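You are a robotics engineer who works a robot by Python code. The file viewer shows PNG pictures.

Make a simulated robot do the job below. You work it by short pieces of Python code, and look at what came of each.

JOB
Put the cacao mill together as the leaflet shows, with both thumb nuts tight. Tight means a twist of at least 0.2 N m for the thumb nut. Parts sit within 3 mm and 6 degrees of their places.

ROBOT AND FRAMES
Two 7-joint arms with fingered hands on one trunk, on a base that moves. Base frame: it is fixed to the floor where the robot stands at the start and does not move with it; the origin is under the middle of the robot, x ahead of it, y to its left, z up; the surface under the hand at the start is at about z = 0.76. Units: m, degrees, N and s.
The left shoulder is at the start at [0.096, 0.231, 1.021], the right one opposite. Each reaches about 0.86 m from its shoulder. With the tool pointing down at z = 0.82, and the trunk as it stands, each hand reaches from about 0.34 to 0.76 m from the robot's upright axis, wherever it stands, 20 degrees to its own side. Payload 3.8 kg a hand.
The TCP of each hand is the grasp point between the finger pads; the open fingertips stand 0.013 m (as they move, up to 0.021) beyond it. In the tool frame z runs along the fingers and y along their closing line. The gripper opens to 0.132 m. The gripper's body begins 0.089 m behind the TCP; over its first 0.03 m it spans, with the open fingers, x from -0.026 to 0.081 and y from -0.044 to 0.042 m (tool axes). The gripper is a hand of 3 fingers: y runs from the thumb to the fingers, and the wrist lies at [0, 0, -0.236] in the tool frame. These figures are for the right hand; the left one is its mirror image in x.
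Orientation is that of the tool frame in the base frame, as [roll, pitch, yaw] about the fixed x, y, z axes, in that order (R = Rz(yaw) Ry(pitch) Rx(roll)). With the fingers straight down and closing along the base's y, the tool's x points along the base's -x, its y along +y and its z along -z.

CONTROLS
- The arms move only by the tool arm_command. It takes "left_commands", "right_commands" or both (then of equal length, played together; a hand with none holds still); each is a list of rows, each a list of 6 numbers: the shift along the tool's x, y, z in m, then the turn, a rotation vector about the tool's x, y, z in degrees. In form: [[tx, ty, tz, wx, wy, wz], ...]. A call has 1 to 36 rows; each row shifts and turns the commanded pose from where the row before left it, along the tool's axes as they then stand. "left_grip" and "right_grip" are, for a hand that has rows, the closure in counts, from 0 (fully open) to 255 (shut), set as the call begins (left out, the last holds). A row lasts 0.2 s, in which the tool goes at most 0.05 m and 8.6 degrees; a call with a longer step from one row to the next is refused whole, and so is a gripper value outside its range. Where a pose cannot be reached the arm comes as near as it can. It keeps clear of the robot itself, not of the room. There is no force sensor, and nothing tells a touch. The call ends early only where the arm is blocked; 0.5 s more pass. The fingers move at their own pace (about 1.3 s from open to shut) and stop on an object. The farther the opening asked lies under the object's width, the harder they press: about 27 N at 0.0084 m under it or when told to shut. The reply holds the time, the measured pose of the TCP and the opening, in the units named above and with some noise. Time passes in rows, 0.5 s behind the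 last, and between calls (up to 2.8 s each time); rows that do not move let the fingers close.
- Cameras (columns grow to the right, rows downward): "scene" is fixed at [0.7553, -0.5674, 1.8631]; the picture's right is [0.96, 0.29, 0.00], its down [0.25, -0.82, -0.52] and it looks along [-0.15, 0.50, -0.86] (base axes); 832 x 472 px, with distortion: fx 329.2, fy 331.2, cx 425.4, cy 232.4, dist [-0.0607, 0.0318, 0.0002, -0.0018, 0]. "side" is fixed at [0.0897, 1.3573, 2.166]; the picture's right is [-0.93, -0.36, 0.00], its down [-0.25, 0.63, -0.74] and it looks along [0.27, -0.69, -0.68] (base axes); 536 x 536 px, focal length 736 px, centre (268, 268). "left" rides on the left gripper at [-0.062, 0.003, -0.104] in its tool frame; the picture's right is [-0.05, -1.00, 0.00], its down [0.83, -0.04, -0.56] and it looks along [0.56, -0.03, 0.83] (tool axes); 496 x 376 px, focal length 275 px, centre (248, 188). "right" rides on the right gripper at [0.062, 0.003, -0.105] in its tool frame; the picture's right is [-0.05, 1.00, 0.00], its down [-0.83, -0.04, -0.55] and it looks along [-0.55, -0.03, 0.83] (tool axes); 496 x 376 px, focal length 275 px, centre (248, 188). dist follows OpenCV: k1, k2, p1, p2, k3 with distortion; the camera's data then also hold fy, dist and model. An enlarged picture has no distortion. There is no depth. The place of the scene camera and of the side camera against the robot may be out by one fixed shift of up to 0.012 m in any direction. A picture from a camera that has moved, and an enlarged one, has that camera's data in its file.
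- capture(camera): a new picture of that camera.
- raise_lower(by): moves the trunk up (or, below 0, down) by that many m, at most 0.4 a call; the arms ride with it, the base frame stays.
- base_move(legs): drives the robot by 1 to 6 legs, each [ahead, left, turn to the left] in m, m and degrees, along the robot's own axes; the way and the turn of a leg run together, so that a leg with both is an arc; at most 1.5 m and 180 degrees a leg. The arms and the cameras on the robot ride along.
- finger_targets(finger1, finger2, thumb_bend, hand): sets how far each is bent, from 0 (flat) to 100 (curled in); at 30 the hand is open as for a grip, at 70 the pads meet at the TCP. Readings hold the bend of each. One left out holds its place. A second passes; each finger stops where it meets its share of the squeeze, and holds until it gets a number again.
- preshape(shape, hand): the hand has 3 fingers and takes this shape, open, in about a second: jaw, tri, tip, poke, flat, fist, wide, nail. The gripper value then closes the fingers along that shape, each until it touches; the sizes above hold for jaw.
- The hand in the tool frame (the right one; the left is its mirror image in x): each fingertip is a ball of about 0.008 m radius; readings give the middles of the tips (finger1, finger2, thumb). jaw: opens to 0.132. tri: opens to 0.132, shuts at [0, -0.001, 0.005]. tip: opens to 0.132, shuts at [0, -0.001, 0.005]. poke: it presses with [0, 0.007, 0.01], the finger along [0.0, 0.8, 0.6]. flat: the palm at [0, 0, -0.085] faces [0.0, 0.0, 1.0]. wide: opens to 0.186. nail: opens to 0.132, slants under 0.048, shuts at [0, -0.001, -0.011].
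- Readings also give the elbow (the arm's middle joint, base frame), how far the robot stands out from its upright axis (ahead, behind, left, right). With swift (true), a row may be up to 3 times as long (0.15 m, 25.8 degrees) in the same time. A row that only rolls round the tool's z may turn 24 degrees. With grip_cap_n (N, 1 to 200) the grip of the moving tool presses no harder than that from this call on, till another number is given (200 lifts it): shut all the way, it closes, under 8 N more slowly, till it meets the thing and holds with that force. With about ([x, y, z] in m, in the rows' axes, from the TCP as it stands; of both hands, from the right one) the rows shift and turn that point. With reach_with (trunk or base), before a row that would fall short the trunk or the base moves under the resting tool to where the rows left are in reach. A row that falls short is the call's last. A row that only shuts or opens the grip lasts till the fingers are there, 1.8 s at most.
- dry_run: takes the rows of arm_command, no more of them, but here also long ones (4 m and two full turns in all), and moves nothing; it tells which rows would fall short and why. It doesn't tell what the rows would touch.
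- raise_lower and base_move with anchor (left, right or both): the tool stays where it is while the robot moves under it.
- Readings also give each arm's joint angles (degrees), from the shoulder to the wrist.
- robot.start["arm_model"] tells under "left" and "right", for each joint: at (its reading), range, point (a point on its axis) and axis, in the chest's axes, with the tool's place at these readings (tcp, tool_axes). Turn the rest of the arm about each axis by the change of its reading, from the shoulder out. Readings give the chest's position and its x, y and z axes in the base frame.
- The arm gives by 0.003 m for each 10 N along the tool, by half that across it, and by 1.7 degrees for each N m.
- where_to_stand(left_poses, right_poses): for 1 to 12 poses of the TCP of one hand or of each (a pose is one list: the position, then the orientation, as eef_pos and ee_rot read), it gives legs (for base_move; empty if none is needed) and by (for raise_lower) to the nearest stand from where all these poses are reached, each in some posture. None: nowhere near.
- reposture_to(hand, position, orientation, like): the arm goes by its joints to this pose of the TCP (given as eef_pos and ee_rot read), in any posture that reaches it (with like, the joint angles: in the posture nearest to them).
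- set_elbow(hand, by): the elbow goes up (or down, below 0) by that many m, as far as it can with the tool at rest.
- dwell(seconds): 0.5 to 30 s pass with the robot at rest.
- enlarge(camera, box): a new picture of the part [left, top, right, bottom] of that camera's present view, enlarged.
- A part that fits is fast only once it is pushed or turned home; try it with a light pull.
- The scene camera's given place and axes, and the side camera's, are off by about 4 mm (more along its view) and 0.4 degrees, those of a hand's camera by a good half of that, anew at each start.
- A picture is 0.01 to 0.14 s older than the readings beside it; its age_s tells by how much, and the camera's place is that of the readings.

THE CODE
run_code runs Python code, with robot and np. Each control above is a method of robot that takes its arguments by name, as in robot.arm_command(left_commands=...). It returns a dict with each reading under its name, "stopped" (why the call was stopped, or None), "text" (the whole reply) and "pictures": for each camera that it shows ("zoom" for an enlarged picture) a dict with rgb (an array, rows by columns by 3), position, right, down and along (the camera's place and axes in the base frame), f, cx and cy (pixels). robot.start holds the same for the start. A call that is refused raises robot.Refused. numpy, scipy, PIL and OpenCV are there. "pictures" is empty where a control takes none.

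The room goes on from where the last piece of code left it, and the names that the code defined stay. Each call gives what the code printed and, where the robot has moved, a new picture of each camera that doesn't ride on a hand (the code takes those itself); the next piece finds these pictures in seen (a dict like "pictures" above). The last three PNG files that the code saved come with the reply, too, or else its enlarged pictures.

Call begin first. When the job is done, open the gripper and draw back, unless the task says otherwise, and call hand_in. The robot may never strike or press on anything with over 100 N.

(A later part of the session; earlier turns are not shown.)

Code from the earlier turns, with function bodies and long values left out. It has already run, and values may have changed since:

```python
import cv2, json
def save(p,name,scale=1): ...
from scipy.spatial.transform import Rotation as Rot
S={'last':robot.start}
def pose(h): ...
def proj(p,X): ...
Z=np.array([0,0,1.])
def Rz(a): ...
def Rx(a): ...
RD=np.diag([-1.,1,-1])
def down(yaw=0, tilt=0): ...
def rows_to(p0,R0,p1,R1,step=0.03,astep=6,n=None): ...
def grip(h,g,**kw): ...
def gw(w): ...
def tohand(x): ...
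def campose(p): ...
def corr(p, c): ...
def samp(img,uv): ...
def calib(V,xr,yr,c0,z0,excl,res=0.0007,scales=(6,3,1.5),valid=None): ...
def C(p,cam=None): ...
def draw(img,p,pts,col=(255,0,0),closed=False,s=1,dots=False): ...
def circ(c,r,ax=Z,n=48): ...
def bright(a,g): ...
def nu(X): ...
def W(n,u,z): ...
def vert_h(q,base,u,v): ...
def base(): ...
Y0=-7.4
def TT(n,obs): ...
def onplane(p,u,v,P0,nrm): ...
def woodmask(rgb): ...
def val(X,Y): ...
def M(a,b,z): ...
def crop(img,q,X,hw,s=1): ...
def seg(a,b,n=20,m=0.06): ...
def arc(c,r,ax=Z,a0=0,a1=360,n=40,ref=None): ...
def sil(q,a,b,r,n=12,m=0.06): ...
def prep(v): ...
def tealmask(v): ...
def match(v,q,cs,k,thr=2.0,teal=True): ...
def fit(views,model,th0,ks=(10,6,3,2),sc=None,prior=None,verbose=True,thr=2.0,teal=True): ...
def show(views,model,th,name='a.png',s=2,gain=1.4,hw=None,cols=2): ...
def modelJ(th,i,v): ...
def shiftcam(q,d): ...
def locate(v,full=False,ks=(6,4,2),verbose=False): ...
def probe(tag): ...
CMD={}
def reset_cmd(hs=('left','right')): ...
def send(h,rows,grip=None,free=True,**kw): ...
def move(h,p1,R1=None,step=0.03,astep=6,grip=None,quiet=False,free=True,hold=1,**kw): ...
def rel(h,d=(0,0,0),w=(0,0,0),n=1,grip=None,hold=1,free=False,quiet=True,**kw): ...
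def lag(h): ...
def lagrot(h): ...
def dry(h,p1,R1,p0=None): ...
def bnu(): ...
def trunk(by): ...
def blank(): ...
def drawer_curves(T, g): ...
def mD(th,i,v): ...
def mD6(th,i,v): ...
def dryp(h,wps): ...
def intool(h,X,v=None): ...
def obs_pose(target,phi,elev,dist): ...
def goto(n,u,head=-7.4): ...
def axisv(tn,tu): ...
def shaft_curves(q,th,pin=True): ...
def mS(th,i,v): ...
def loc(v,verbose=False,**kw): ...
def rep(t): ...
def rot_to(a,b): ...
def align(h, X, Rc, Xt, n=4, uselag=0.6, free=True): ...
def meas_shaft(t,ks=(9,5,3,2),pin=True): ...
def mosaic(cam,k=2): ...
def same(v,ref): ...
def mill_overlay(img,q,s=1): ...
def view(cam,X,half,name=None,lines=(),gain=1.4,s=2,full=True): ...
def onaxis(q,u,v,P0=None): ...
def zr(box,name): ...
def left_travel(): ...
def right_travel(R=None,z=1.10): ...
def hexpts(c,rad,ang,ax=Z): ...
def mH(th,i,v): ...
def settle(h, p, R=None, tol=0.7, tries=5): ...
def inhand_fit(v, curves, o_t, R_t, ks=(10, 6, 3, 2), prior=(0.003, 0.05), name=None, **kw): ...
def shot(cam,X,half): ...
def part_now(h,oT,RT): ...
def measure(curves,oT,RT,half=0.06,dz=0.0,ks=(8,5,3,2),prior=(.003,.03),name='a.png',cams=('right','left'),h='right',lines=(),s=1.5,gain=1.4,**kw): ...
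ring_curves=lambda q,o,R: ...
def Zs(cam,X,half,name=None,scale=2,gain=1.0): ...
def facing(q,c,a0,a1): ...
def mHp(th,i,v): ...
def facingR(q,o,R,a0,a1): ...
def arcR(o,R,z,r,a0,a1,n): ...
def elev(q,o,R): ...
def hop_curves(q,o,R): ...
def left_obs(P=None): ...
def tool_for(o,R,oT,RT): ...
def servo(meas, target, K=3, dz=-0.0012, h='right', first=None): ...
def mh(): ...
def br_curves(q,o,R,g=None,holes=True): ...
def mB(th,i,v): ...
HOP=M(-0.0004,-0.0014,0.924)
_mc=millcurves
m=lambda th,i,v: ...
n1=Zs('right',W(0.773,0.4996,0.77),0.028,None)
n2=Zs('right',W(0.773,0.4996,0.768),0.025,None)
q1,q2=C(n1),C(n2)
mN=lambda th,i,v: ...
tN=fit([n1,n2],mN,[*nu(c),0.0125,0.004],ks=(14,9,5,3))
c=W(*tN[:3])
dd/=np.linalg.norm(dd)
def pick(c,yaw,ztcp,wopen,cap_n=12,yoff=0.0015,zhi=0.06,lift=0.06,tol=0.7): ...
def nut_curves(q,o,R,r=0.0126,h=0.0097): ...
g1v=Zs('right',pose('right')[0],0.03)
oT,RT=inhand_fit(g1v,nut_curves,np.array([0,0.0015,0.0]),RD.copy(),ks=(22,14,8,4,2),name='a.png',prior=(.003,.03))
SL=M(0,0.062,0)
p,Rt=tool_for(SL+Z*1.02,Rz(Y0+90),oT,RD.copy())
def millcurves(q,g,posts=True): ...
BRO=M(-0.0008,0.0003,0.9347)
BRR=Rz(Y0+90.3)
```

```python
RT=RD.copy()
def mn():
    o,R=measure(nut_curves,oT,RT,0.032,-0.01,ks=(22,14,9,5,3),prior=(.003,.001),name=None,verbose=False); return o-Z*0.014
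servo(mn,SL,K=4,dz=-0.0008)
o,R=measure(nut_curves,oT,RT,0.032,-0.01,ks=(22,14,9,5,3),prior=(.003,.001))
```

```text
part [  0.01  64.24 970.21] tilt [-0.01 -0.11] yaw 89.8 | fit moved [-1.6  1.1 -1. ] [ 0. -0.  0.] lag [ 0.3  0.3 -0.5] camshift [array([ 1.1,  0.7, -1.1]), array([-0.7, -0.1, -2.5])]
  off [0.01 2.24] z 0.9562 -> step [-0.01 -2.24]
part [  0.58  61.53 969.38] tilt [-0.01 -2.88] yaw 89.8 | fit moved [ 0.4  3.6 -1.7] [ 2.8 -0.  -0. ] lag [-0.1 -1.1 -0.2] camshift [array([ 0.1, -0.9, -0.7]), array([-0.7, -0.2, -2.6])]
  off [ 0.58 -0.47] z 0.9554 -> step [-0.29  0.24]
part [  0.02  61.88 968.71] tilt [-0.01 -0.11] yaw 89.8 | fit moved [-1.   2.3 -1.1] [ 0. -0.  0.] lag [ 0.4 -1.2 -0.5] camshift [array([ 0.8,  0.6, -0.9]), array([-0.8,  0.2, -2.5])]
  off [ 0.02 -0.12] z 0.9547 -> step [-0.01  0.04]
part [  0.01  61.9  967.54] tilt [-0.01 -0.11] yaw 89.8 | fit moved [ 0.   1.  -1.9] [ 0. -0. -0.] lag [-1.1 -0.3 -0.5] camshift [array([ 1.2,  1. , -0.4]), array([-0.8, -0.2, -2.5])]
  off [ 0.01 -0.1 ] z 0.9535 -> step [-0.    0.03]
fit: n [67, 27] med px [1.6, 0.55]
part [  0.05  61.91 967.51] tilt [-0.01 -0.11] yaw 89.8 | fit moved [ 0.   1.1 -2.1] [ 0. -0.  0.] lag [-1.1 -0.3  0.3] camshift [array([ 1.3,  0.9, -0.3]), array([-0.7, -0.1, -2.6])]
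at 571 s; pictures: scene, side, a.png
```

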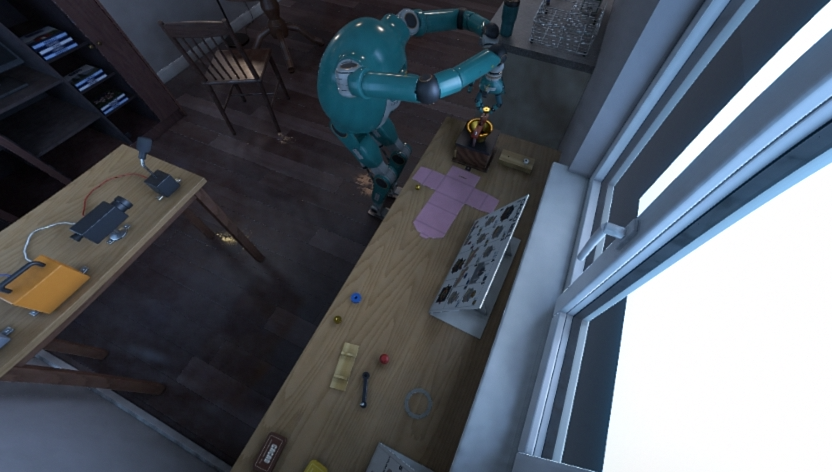

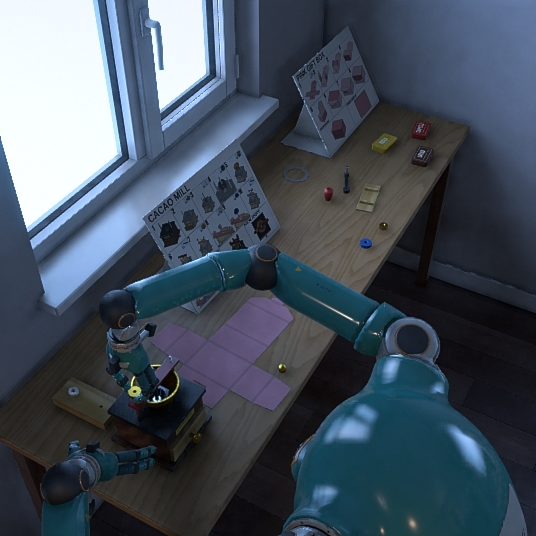

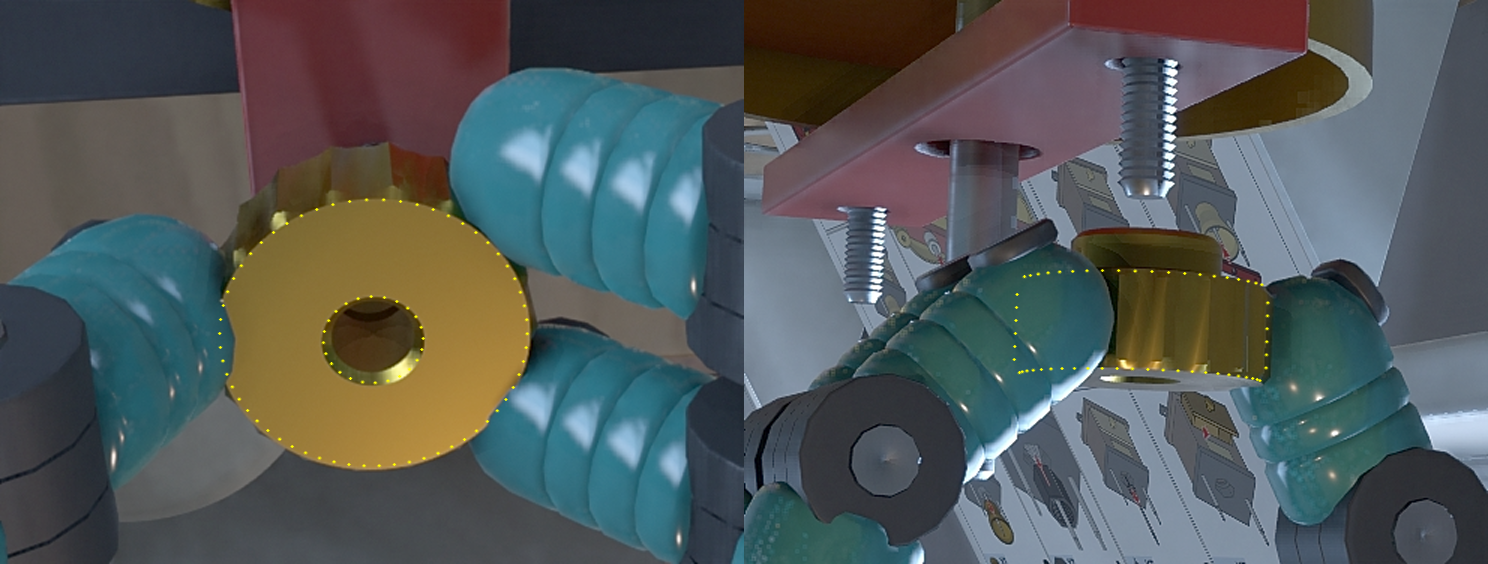

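```python
def lv(X,half=0.03,g=1.4): return bright(Zs('left',X,half)['rgb'],g)
def sheet(ims,name='a.png',cols=3):
    ims=list(ims); cols=min(cols,len(ims))
    while len(ims)%cols: ims.append(np.zeros_like(ims[0]))
    save(np.vstack([np.hstack(ims[j:j+cols]) for j in range(0,len(ims),cols)]),name)
ims=[]
for d in [0.004,0.002,0.002,0.002,0.002,0.002]:
    rel('right',(0,0,-d),n=2,hold=2,quiet=False); ims.append(lv(SL+Z*0.95))
    if lag('right')[2]>2.0: break
sheet(ims)
```

```text
right at [0.594  0.6678 0.9651] lag [-0.5  0.9 -0.5] w 0.0187
right at [0.5949 0.6664 0.9619] lag [ 0.4 -0.5 -1.7] w 0.0187
right at [0.5945 0.6675 0.9593] lag [-0.1  0.6 -2.3] w 0.0187
right at [0.5955 0.6662 0.9588] lag [ 0.9 -0.7 -0.8] w 0.0187
right at [0.5947 0.6672 0.9582] lag [0.2 0.2 0.6] w 0.0187
right at [0.5944 0.6657 0.9549] lag [-0.1 -1.2 -0.7] w 0.0188
at 577 s; pictures: scene, side, a.png
```

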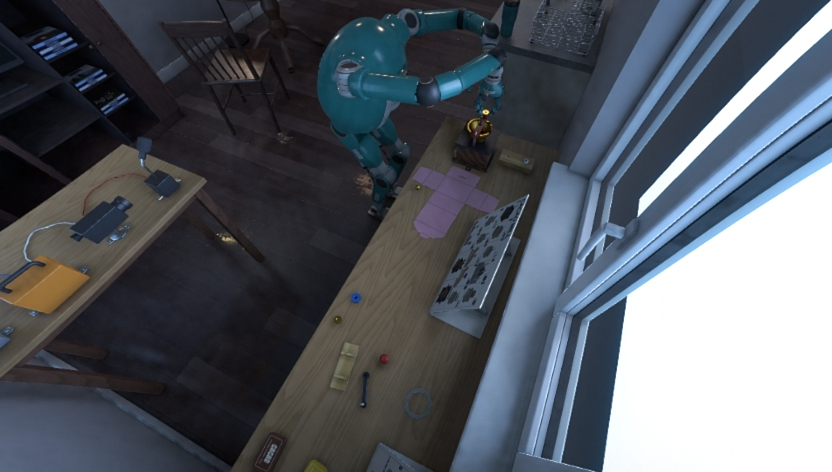

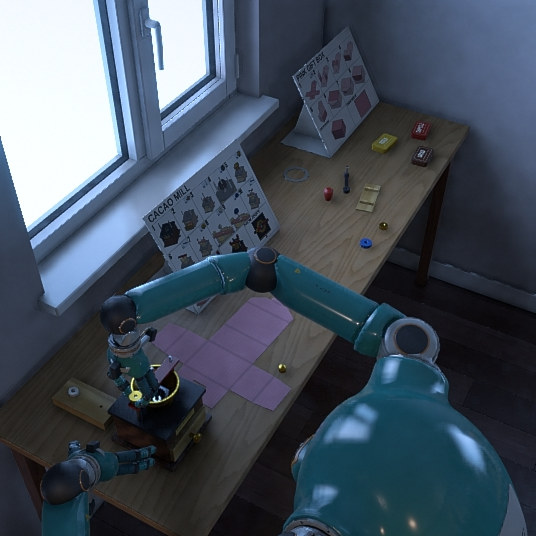

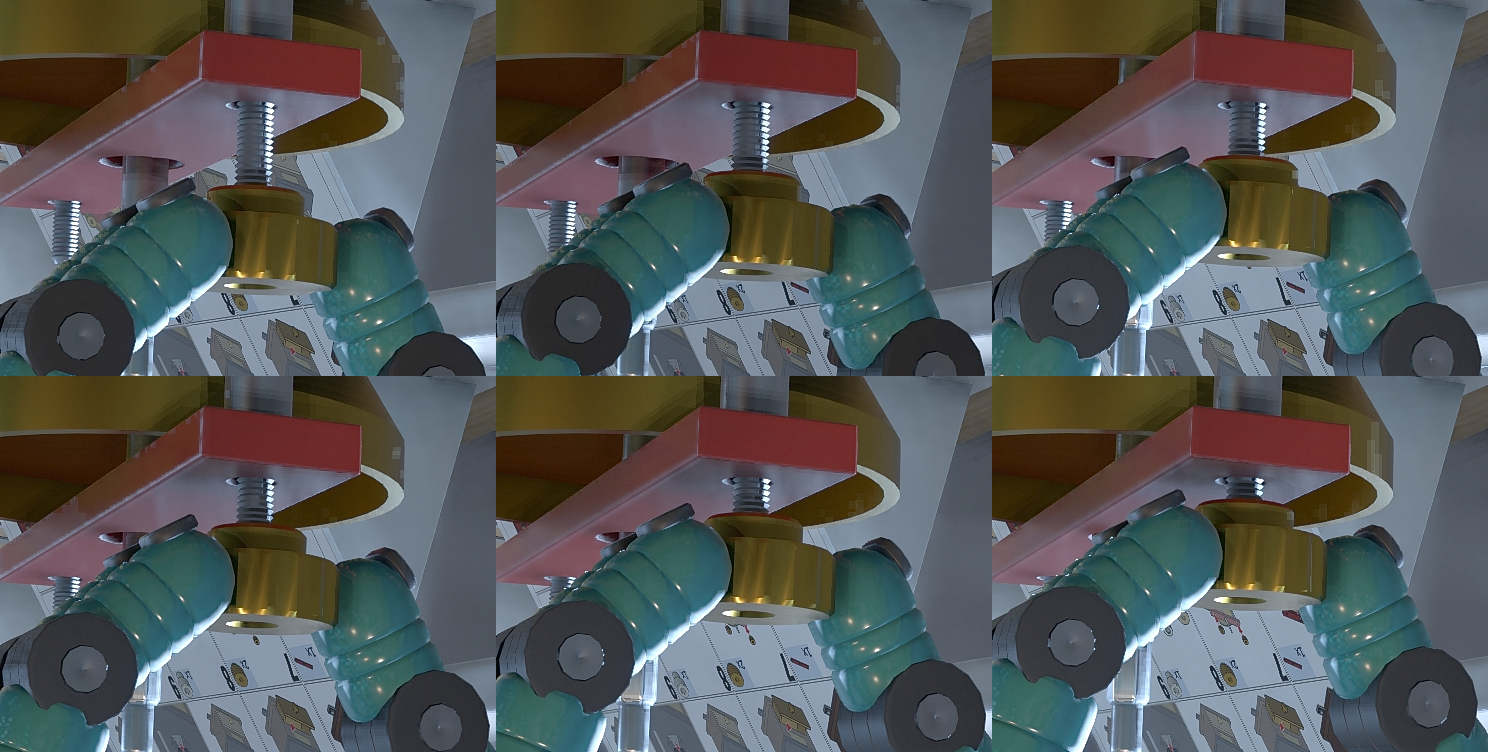

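```python
def lz(X,half=0.022):
    v=Zs('left',X,half); return v
ims=[]
for d in [0.0015,0.0015,0.0015,0.001]:
    rel('right',(0,0,-d),n=2,hold=2,quiet=False); ims.append(lv(SL+Z*0.94,0.025))
    if lag('right')[2]>2.0: break
sheet(ims)
```

```text
right at [0.5942 0.6655 0.9544] lag [-0.3 -1.4  0.3] w 0.0188
right at [0.595  0.6667 0.9548] lag [ 0.4 -0.2  2.2] w 0.0189
at 579 s; pictures: scene, side, a.png
```

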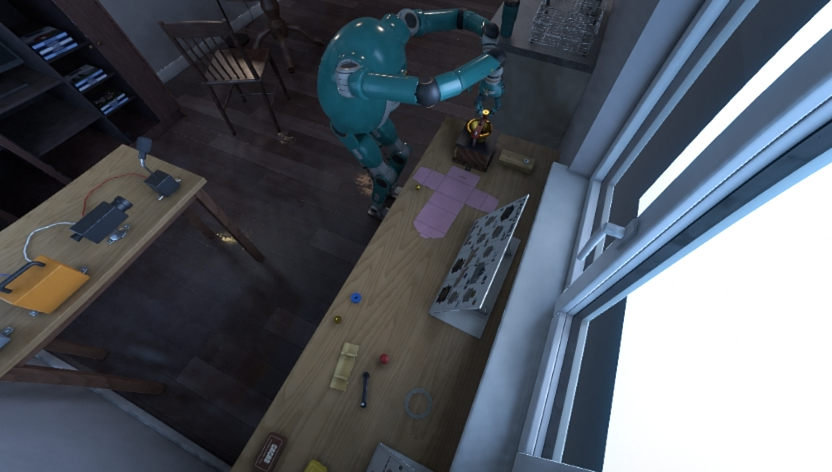

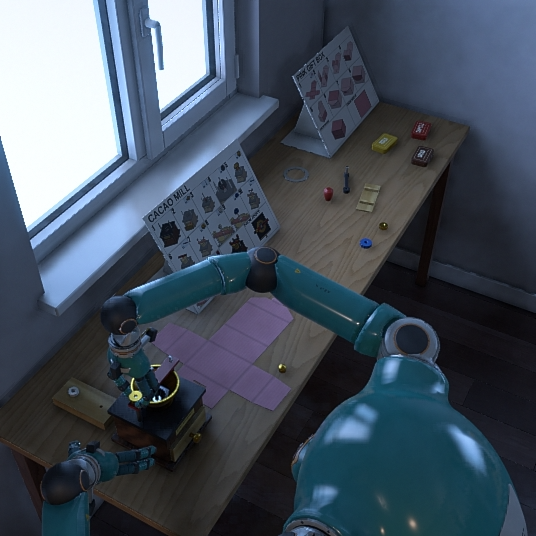

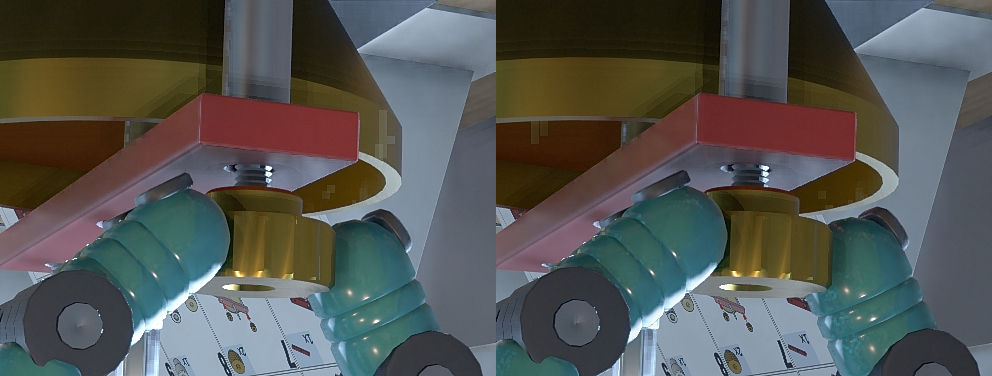

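```python
def twist(ang,dz=0.0,c_t=None,step=8.0,h='right',hold=1,**kw):
    c_t=oT if c_t is None else c_t
    p0,R0,_=CMD[h]; c=p0+R0@np.array([c_t[0],c_t[1],0]); n=int(np.ceil(abs(ang)/step)); rows=[]; p,R=p0,R0
    for i in range(1,n+1):
        Q=Rz(ang*i/n); p1=c+Q@(p0-c)+Z*dz*i/n; R1=Q@R0; rows+=rows_to(p,R,p1,R1,n=1); p,R=p1,R1
    return send(h,rows+[[0.]*6]*hold,None,False,**kw)
def yawnow(h='right'): x=nu(-CMD[h][1][:,0]); return np.degrees(np.arctan2(x[1],x[0]))
ims=[lv(SL+Z*0.94,0.025)]
rel('right',(0,0,0.0007))
twist(-55,-0.0002); print(yawnow(),lag('right'),lagrot('right'),S['last']['right_width']); ims.append(lv(SL+Z*0.94,0.025))
rel('right',(0,0,0.0015),hold=1); grip('right',gw(0.032)); rel('right',hold=2); ims.append(lv(SL+Z*0.94,0.025))
sheet(ims)
a=Zs('right',SL+Z*0.952,0.03,'b.png',1.2,1.3)
```

```text
34.933333359658285 [-1.6459 -0.5019  1.5169] [0.0294 0.3059 0.3664] 0.0191
at 583 s; pictures: scene, side, a.png, b.png
```

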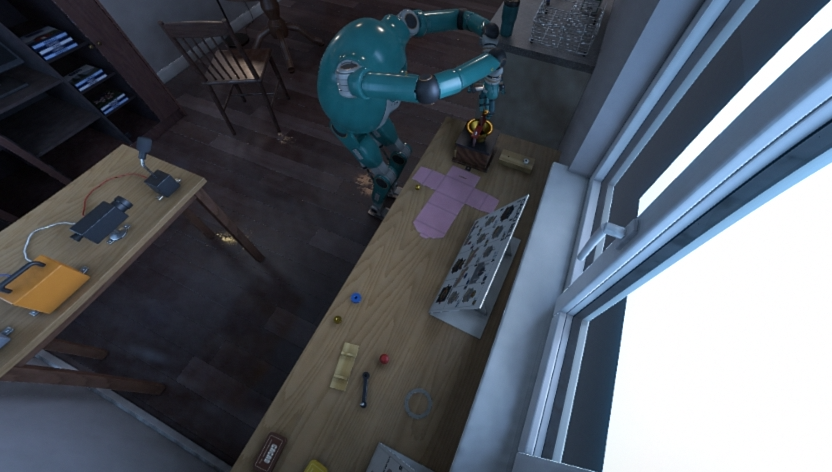

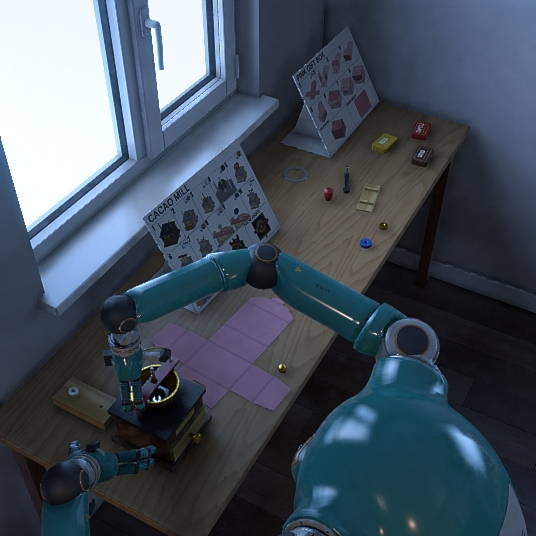

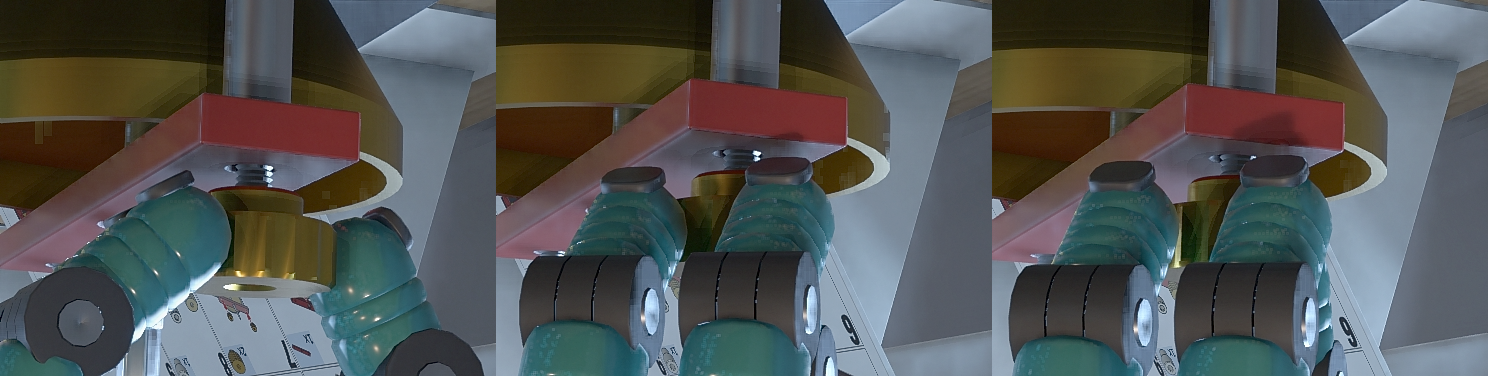

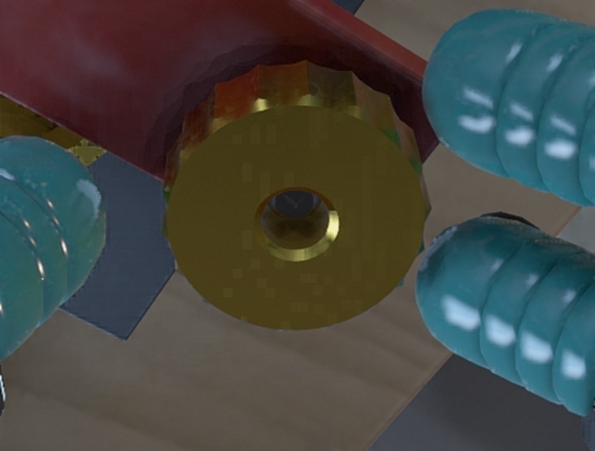

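```python
CT=np.array([0.0005,0.0015,0])
def axis_cmd(): return CMD['right'][0]+CMD['right'][1]@CT
AXC=axis_cmd(); AXC=AXC+W(-0.0005,-0.0005,0); print(nu(AXC))
def hand_at(yaw,z):
    R=down(Y0+yaw,0); P=AXC.copy(); P[2]=z; return P-R@CT,R
def nutpic(S0,zc=0.942):
    v=Zs('left',S0+Z*zc,0.022); f=Zs('left',M(0,0,0.9),0.125); loc(f,ks=(7,4,2)); same(v,f)
    img=bright(v['rgb'],1.4).copy()
    for z in np.arange(0.9347,0.956,0.002):
        u,w=proj(v['q'],S0+Z*z); cv2.line(img,(int(u)-3,int(w)),(int(u)+3,int(w)),(0,255,0),1)
    v['img']=img; return v
def stroke(z,dz,cap_n=12,y0=137,y1=35,S0=None,wopen=0.039,pics=None,verbose=True):
    grip('right',gw(wopen))
    p,R=hand_at(95,z); move('right',p,R,astep=8,quiet=True,free=False,hold=2)
    if pics is not None: pics.append(nutpic(S0))
    p,R=hand_at(y0,z); move('right',p,R,astep=8,quiet=True,free=False,hold=1)
    grip('right',255,grip_cap_n=cap_n); rel('right',hold=1); w0=S['last']['right_width']
    twist(y1-y0,dz,CT)
    if verbose: print('z',round(pose('right')[0][2],4),'lag',np.round(lag('right'),1),'rot',np.round(lagrot('right'),1),'w',w0,S['last']['right_width'],'J7',S['last']['right_joint angles'][6])
pics=[]
for i in range(4): stroke(0.9553-0.0003*i,-0.0012,S0=SL,pics=pics)
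grip('right',gw(0.039)); move('right',*hand_at(95,0.955),astep=8,quiet=True,free=False,hold=2); pics.append(nutpic(SL))
sheet([p['img'] for p in pics])
```

```text
[0.5927 0.6657 0.9546]
z 0.9542 lag [-4.   0.8  0.1] rot [0.3 0.3 0.2] w 0.0185 0.0175 J7 -61.5
z 0.9547 lag [-2.7  0.1  0.9] rot [0.3 0.5 0.2] w 0.0184 0.0192 J7 -61.7
z 0.9529 lag [-0.8  1.4 -0.6] rot [-0.3  0.3  0. ] w 0.018 0.0177 J7 -61.6
z 0.953 lag [-1.5  0.5 -0.2] rot [ 0.   0.3 -0. ] w 0.0207 0.0195 J7 -61.5
at 627 s; pictures: scene, side, a.png
```

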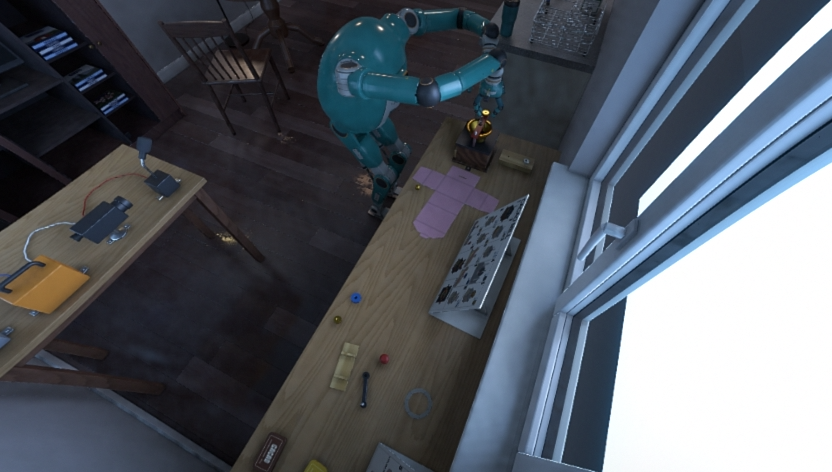

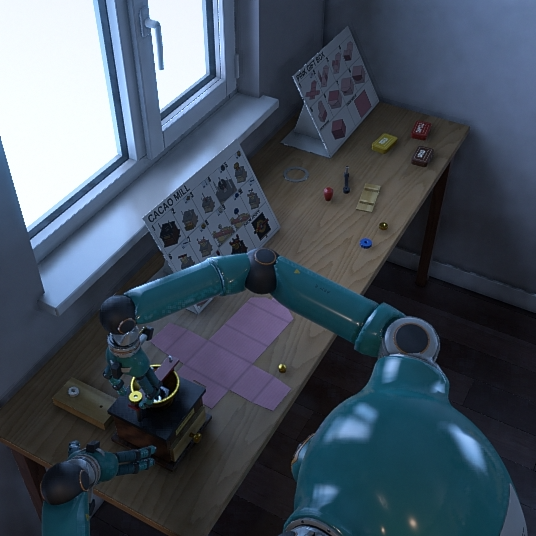

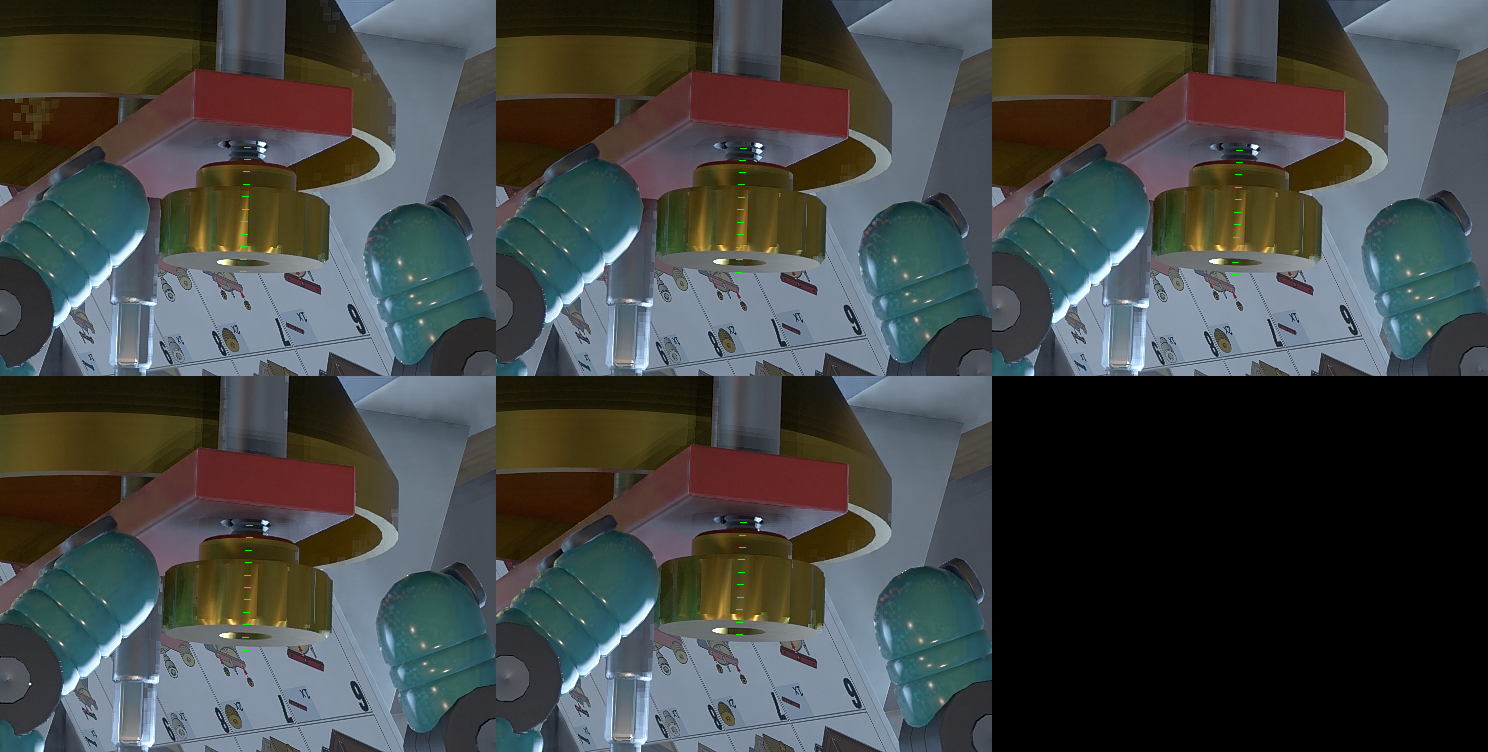

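```python
AXC=AXC+W(-0.0008,0.0013,0)
pics=[]
for i in range(8): stroke(0.9545-0.00028*i,-0.0004,S0=SL,pics=pics if i%2==0 and i>0 else None)
grip('right',gw(0.039)); move('right',*hand_at(95,0.953),astep=8,quiet=True,free=False,hold=2); pics.append(nutpic(SL))
sheet([p['img'] for p in pics],cols=2)
```

```text
z 0.9523 lag [-1.6 -0.2 -1.8] rot [ 0.1  0.4 -0.2] w 0.0168 0.0168 J7 -61.5
z 0.9525 lag [ 1.1  1.  -1.3] rot [-0.1 -0.1  0. ] w 0.0188 0.0188 J7 -61.4
z 0.953 lag [-0.4 -0.9 -0.5] rot [-0.3  0.3 -0.2] w 0.0177 0.0182 J7 -61.4
z 0.9537 lag [-0.5 -1.4  0.4] rot [-0.1  0.3 -0.2] w 0.019 0.0189 J7 -61.3
z 0.952 lag [-0.5 -1.7 -1. ] rot [-0.3  0.4  0. ] w 0.019 0.0201 J7 -61.8
z 0.9538 lag [ 0.8 -2.5  1.1] rot [-0.4  0.2 -0.3] w 0.0202 0.0187 J7 -61.3
z 0.9538 lag [ 0.8 -3.8  1.4] rot [-0.4  0.4 -0.3] w 0.0198 0.018 J7 -61.5
z 0.9521 lag [ 0.2 -3.4 -0. ] rot [-0.6  0.4  0. ] w 0.0172 0.0173 J7 -61.8
at 712 s; pictures: scene, side, a.png
```

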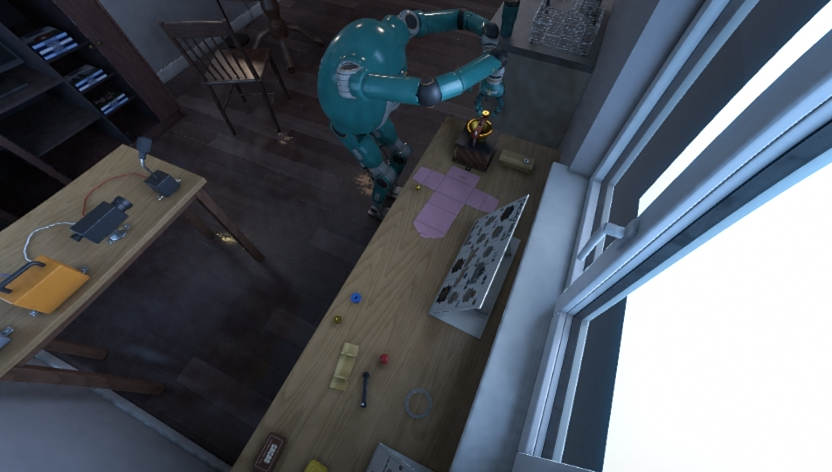

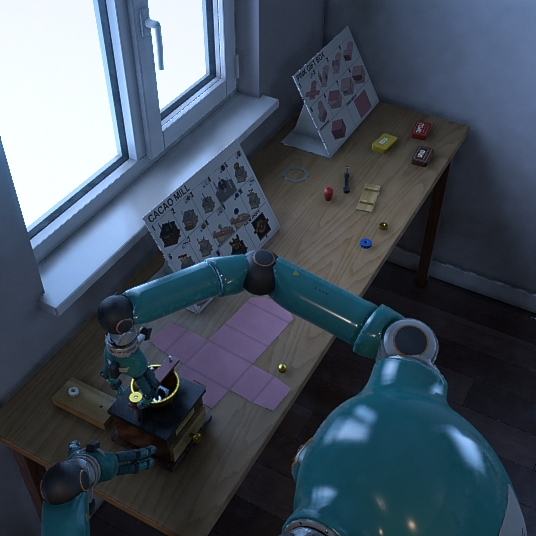

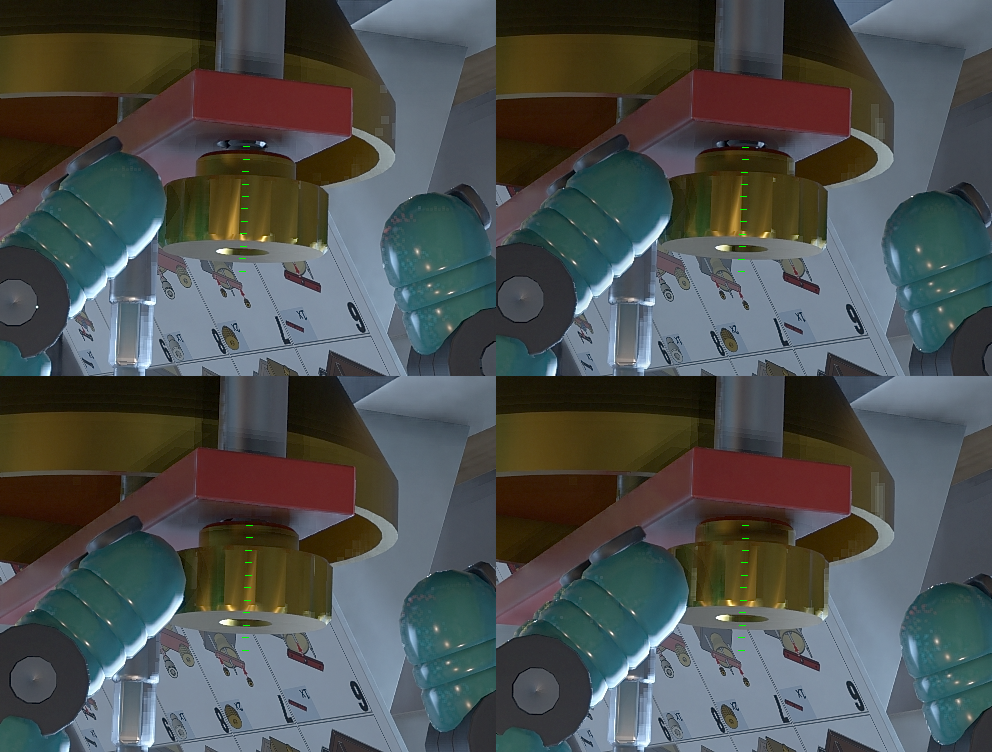

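```python
print('lag',lag('right'),lagrot('right'),base(),S['last']['right_fingertips'])
def nut_in_tool(z0=0.002,name=None,r=0.0126):
    v=Zs('right',pose('right')[0],0.032); p,R=v['tcp']; q=C(v)
    # coarse: search the top circle over a small grid, then refine
    img=prep(v); best=None
    for x in np.arange(-0.005,0.0051,0.0005):
        for y in np.arange(-0.005,0.0071,0.0005):
            c=p+R@np.array([x,y,z0]); s=0
            for rr in(r,0.0041):
                a=samp(img,proj(q,arc(c,rr-0.0004,Z,0,354,60))[:,None]); b=samp(img,proj(q,arc(c,rr+0.0004,Z,0,354,60))[:,None]); s+=np.minimum(np.linalg.norm(a-b,axis=2),25).mean()
            if best is None or s>best[0]: best=(s,x,y)
    m=lambda th,i,vv:(q,[arc(p+R@th,r,Z,0,354,60),arc(p+R@th,0.0041,Z,0,345,24)])
    t=fit([v],m,[best[1],best[2],z0],ks=(6,4,2),prior=[.003,.003,.002],verbose=False)
    if name: show([v],m,t,name,s=1.2)
    return t,p+R@t
t,X=nut_in_tool(name='a.png'); print(t*1000,nu(X),nu(AXC))
```

```text
lag [5.4325 0.9251 3.3   ] [ 0.2078 -0.0826 -0.2002] [ 0.1225  0.6527 -7.1   ] [[0.0126, 0.0278, 0.0056], [-0.0112, 0.0266, 0.0054], [-0.0001, -0.0286, 0.0041]]
[0.3814 5.9883 3.9522] [0.5928 0.6677 0.9523] [0.5919 0.667  0.9546]
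at 712 s; pictures: a.png
```

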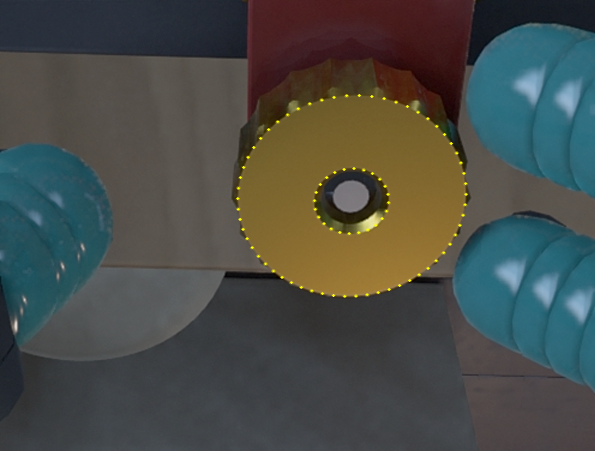

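```python
_send=send
def send(h,rows,grip=None,free=True,**kw):
    p,R,_=CMD[h]; pd,Rd=p.copy(),R.copy(); out=[]
    for row in rows:
        pd=pd+Rd@np.array(row[:3]); Rd=Rd@Rot.from_rotvec(np.radians(row[3:])).as_matrix()
        if not any(row): out.append([0.]*6); continue
        t=np.round(R.T@(pd-p),4); w=np.round(np.degrees(Rot.from_matrix(R.T@Rd).as_rotvec()),1)
        p=p+R@t; R=R@Rot.from_rotvec(np.radians(w)).as_matrix(); out.append([float(x) for x in list(t)+list(w)])
    return _send(h,out,grip,free,**kw)
reset_cmd(['right'])
AXC=W(0.5924,0.6674,0)
obs=[]
for yaw in [95,120,137,110,70,45,95]:
    move('right',*hand_at(yaw,0.953),astep=8,quiet=True,hold=2); t,X=nut_in_tool()
    Xc=CMD['right'][0]+CMD['right'][1]@t
    print(yaw,np.round(t*1000,1),nu(X),nu(Xc),np.round(lag('right'),1)); obs.append(nu(X))
print(np.mean(obs,0))
```

```text
95 [1.7 1.7 0. ] [0.5926 0.6669 0.9523] [0.5924 0.6665 0.9526] [ 0.2  0.4 -0.3]
120 [0.4 0.8 1.4] [0.5929 0.6684 0.9515] [0.5929 0.668  0.9516] [-0.   0.3 -0.1]
137 [1.4 1.3 2.1] [0.5935 0.6672 0.9506] [0.5933 0.667  0.9508] [ 0.2  0.2 -0.2]
110 [0.8 1.  0.7] [0.5929 0.6677 0.952 ] [0.593  0.6673 0.9522] [-0.1  0.3 -0.3]
70 [ 0.8  4.2 -0.2] [0.5919 0.6676 0.9521] [0.5902 0.668  0.9529] [ 1.6 -0.3 -0.8]
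45 [0.3 2.6 0.6] [0.5918 0.6682 0.9512] [0.5917 0.6683 0.9522] [ 0.1 -0.1 -1. ]
95 [ 1.   1.5 -0.5] [0.5927 0.6665 0.9518] [0.5925 0.6669 0.9531] [ 0.2 -0.4 -1.4]
[0.5926 0.6675 0.9516]
at 721 s; pictures: scene, side, 1164_zoom.png, 1167_zoom.png, 1170_zoom.png
```

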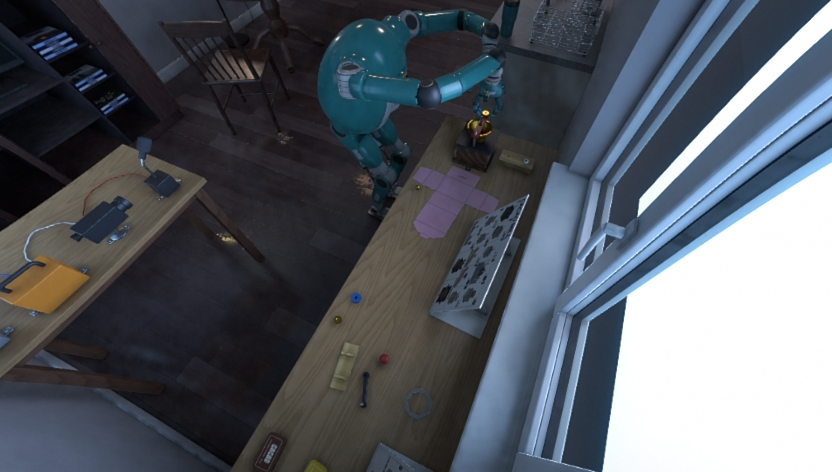

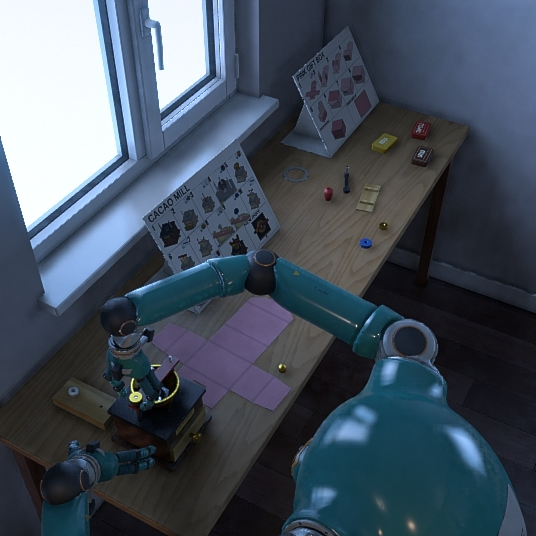

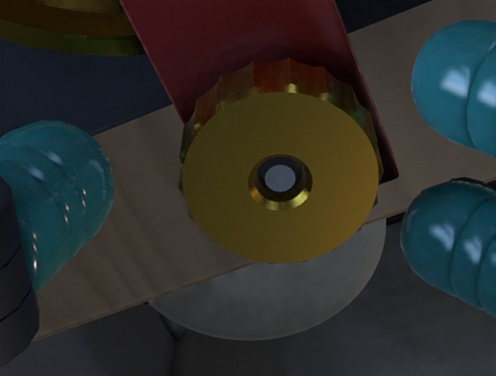

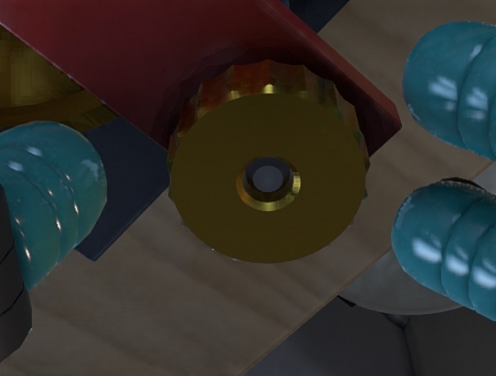

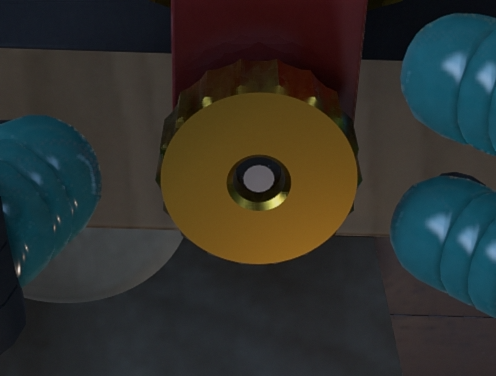

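```python
AXC=W(0.5926,0.6675,0); CT=np.array([0.0007,0.0015,0])
def knurl(t):
    # ridge phase of the knurl in the tool frame (deg) from the near side wall
    v=Zs('right',pose('right')[0],0.03); p,R=v['tcp']; q=C(v)
    m=lambda th,i,vv:(q,[arc(p+R@th,0.0126,Z,0,354,60),arc(p+R@th,0.0041,Z,0,345,24)])
    t=fit([v],m,t,ks=(14,8,4,2),prior=[.003,.003,.001],verbose=False)
    an=np.radians(np.arange(-50,50.1,0.5)); zs=np.linspace(-0.001,0.013,40)
    P=p+(np.stack([t[0]+0.0131*np.cos(an)[None]+0*zs[:,None],t[1]+0.0131*np.sin(an)[None]+0*zs[:,None],t[2]+zs[:,None]+0*an[None]],-1))@R.T
    return t,samp(bright(v['rgb'],1.8),proj(q,P))
def stroke(z,dz,cap_n=12,y0=137,y1=35,S0=None,wopen=0.039,pics=None,strips=None,sub=1):
    grip('right',gw(wopen))
    move('right',*hand_at(95,z),astep=8,quiet=True,hold=2)
    if pics is not None: pics.append(nutpic(S0))
    move('right',*hand_at(y0,z),astep=8,quiet=True,hold=1)
    grip('right',255,grip_cap_n=cap_n); rel('right',hold=1); w0=S['last']['right_width']
    if strips is not None: t,_=nut_in_tool(0.001); t,s=knurl(t); strips.append([s])
    lr=[]
    for k in range(sub):
        twist((y1-y0)/sub,dz/sub,CT); lr.append(round(float(lagrot('right')[2]),2))
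        if strips is not None: t,s=knurl(t); strips[-1].append(s)
    print('z',round(pose('right')[0][2],4),'lag',np.round(lag('right'),1),'rot',lr,'w',w0,S['last']['right_width'])
def showstrips(strips,name='b.png'):
    sheet([cv2.resize(cv2.copyMakeBorder(np.vstack(s),0,2,0,4,cv2.BORDER_CONSTANT),None,fx=1.6,fy=1.2) for s in strips],name,cols=4)
pics=[];strips=[]
for i in range(4): stroke(0.9527-0.0002*i,-0.0003,S0=SL,pics=pics,strips=strips,sub=4)
grip('right',gw(0.039)); move('right',*hand_at(95,0.952),astep=8,quiet=True,hold=2); pics.append(nutpic(SL))
sheet([p['img'][40:300] for p in pics]); showstrips(strips)
```

```text
z 0.9514 lag [-1.3 -0.8 -0.6] rot [0.13, -0.07, 0.03, -0.17] w 0.021 0.0208
z 0.9535 lag [0.5 0.1 1.5] rot [0.15, 0.25, 0.06, 0.36] w 0.019 0.0156
z 0.9515 lag [-2.3 -1.8 -0.2] rot [0.26, 0.25, 0.36, 0.05] w 0.0193 0.0199
z 0.951 lag [-1.9  0.2 -0.6] rot [-0.16, -0.06, 0.24, 0.24] w 0.0206 0.0182
at 771 s; pictures: scene, side, a.png, b.png
```

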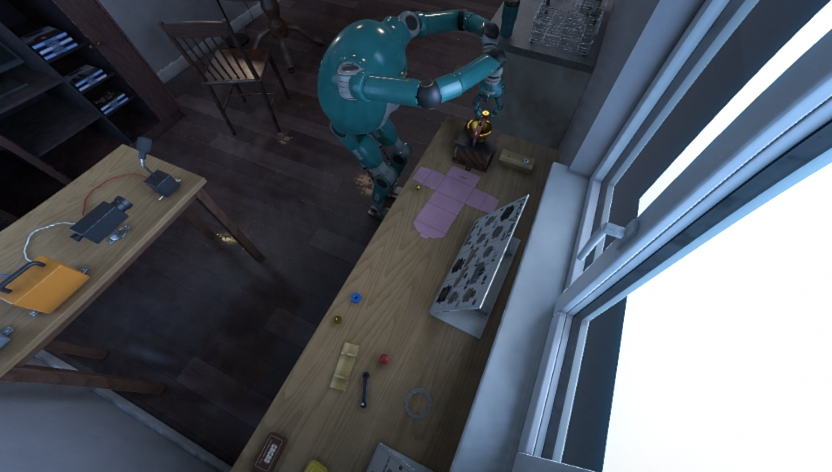

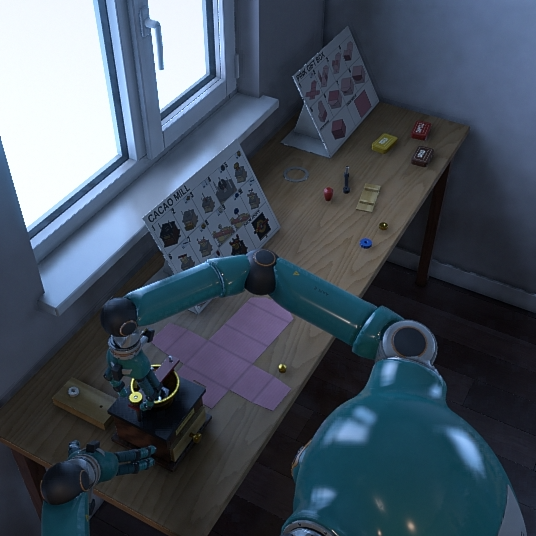

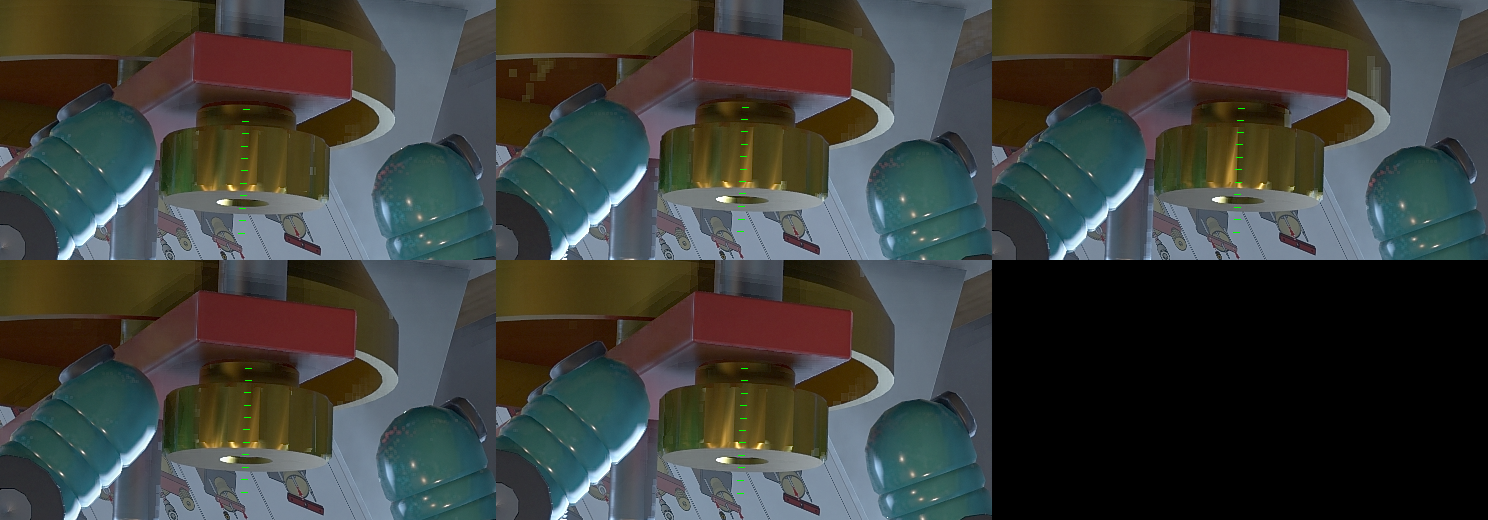

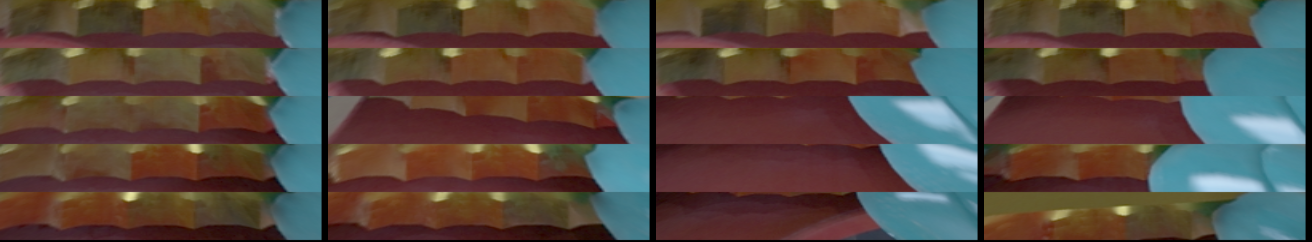

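```python
def phase():
    t,_=nut_in_tool(0.001); t,s=knurl(t); g=cv2.GaussianBlur(s.astype(np.float32),(0,0),1.0)[8:30,10:170]
    e=np.linalg.norm(np.gradient(g,axis=1),axis=2).mean(0); an=np.arange(-50,50.1,0.5)[10:170]
    e=np.minimum(e,np.percentile(e,97)); z=(np.exp(1j*2*np.pi*an/20)*(e-e.mean())).sum()
    x=nu(pose('right')[1][:,0]); return (np.degrees(np.arctan2(x[1],x[0]))-np.degrees(np.angle(z))/18)%20,abs(z)/e.sum(),s
def tighten(z,ang=-16,cap_n=27,y0=110,sub=4):
    move('right',*hand_at(y0,z),astep=8,quiet=True,hold=2); base_=[]
    for k in range(3): rel('right',w=(0,0,0.6*(-1)**k),free=False,hold=2); base_.append(lagrot('right')[2])
    ph0,c0,s0=phase()
    grip('right',255,grip_cap_n=cap_n); rel('right',hold=2); lr=[]
    for k in range(sub): twist(ang/sub,0,CT,hold=2); lr.append(lagrot('right')[2])
    w=S['last']['right_width']; lg=lag('right')
    grip('right',gw(0.039)); move('right',*hand_at(y0,z),astep=8,quiet=True,hold=2); ph1,c1,s1=phase()
    print('nut turned',round((ph0-ph1+3)%20-3,1),'conf',round(c0,2),round(c1,2),'give',np.round(np.array(lr)-np.mean(base_),2),'lag',np.round(lg,1),'w',w); return [s0,s1]
strips=[tighten(0.952) for i in range(4)]
showstrips(strips,'a.png')
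```

```text
nut turned 0.6 conf 0.27 0.29 give [0.3 0.1 0.5 0.5] lag [-0.1 -1.2  0. ] w 0.0175
nut turned -0.3 conf 0.27 0.25 give [0.57 0.47 0.67 0.67] lag [ 1.3 -1.7  1. ] w 0.0181
nut turned 0.4 conf 0.28 0.26 give [0.17 0.37 0.27 0.37] lag [-0.4 -1.3 -0.9] w 0.0185
nut turned 0.4 conf 0.34 0.36 give [0.4 0.5 0.7 0.6] lag [ 0.1 -0.7  1.1] w 0.0184
at 811 s; pictures: scene, side, a.png
```

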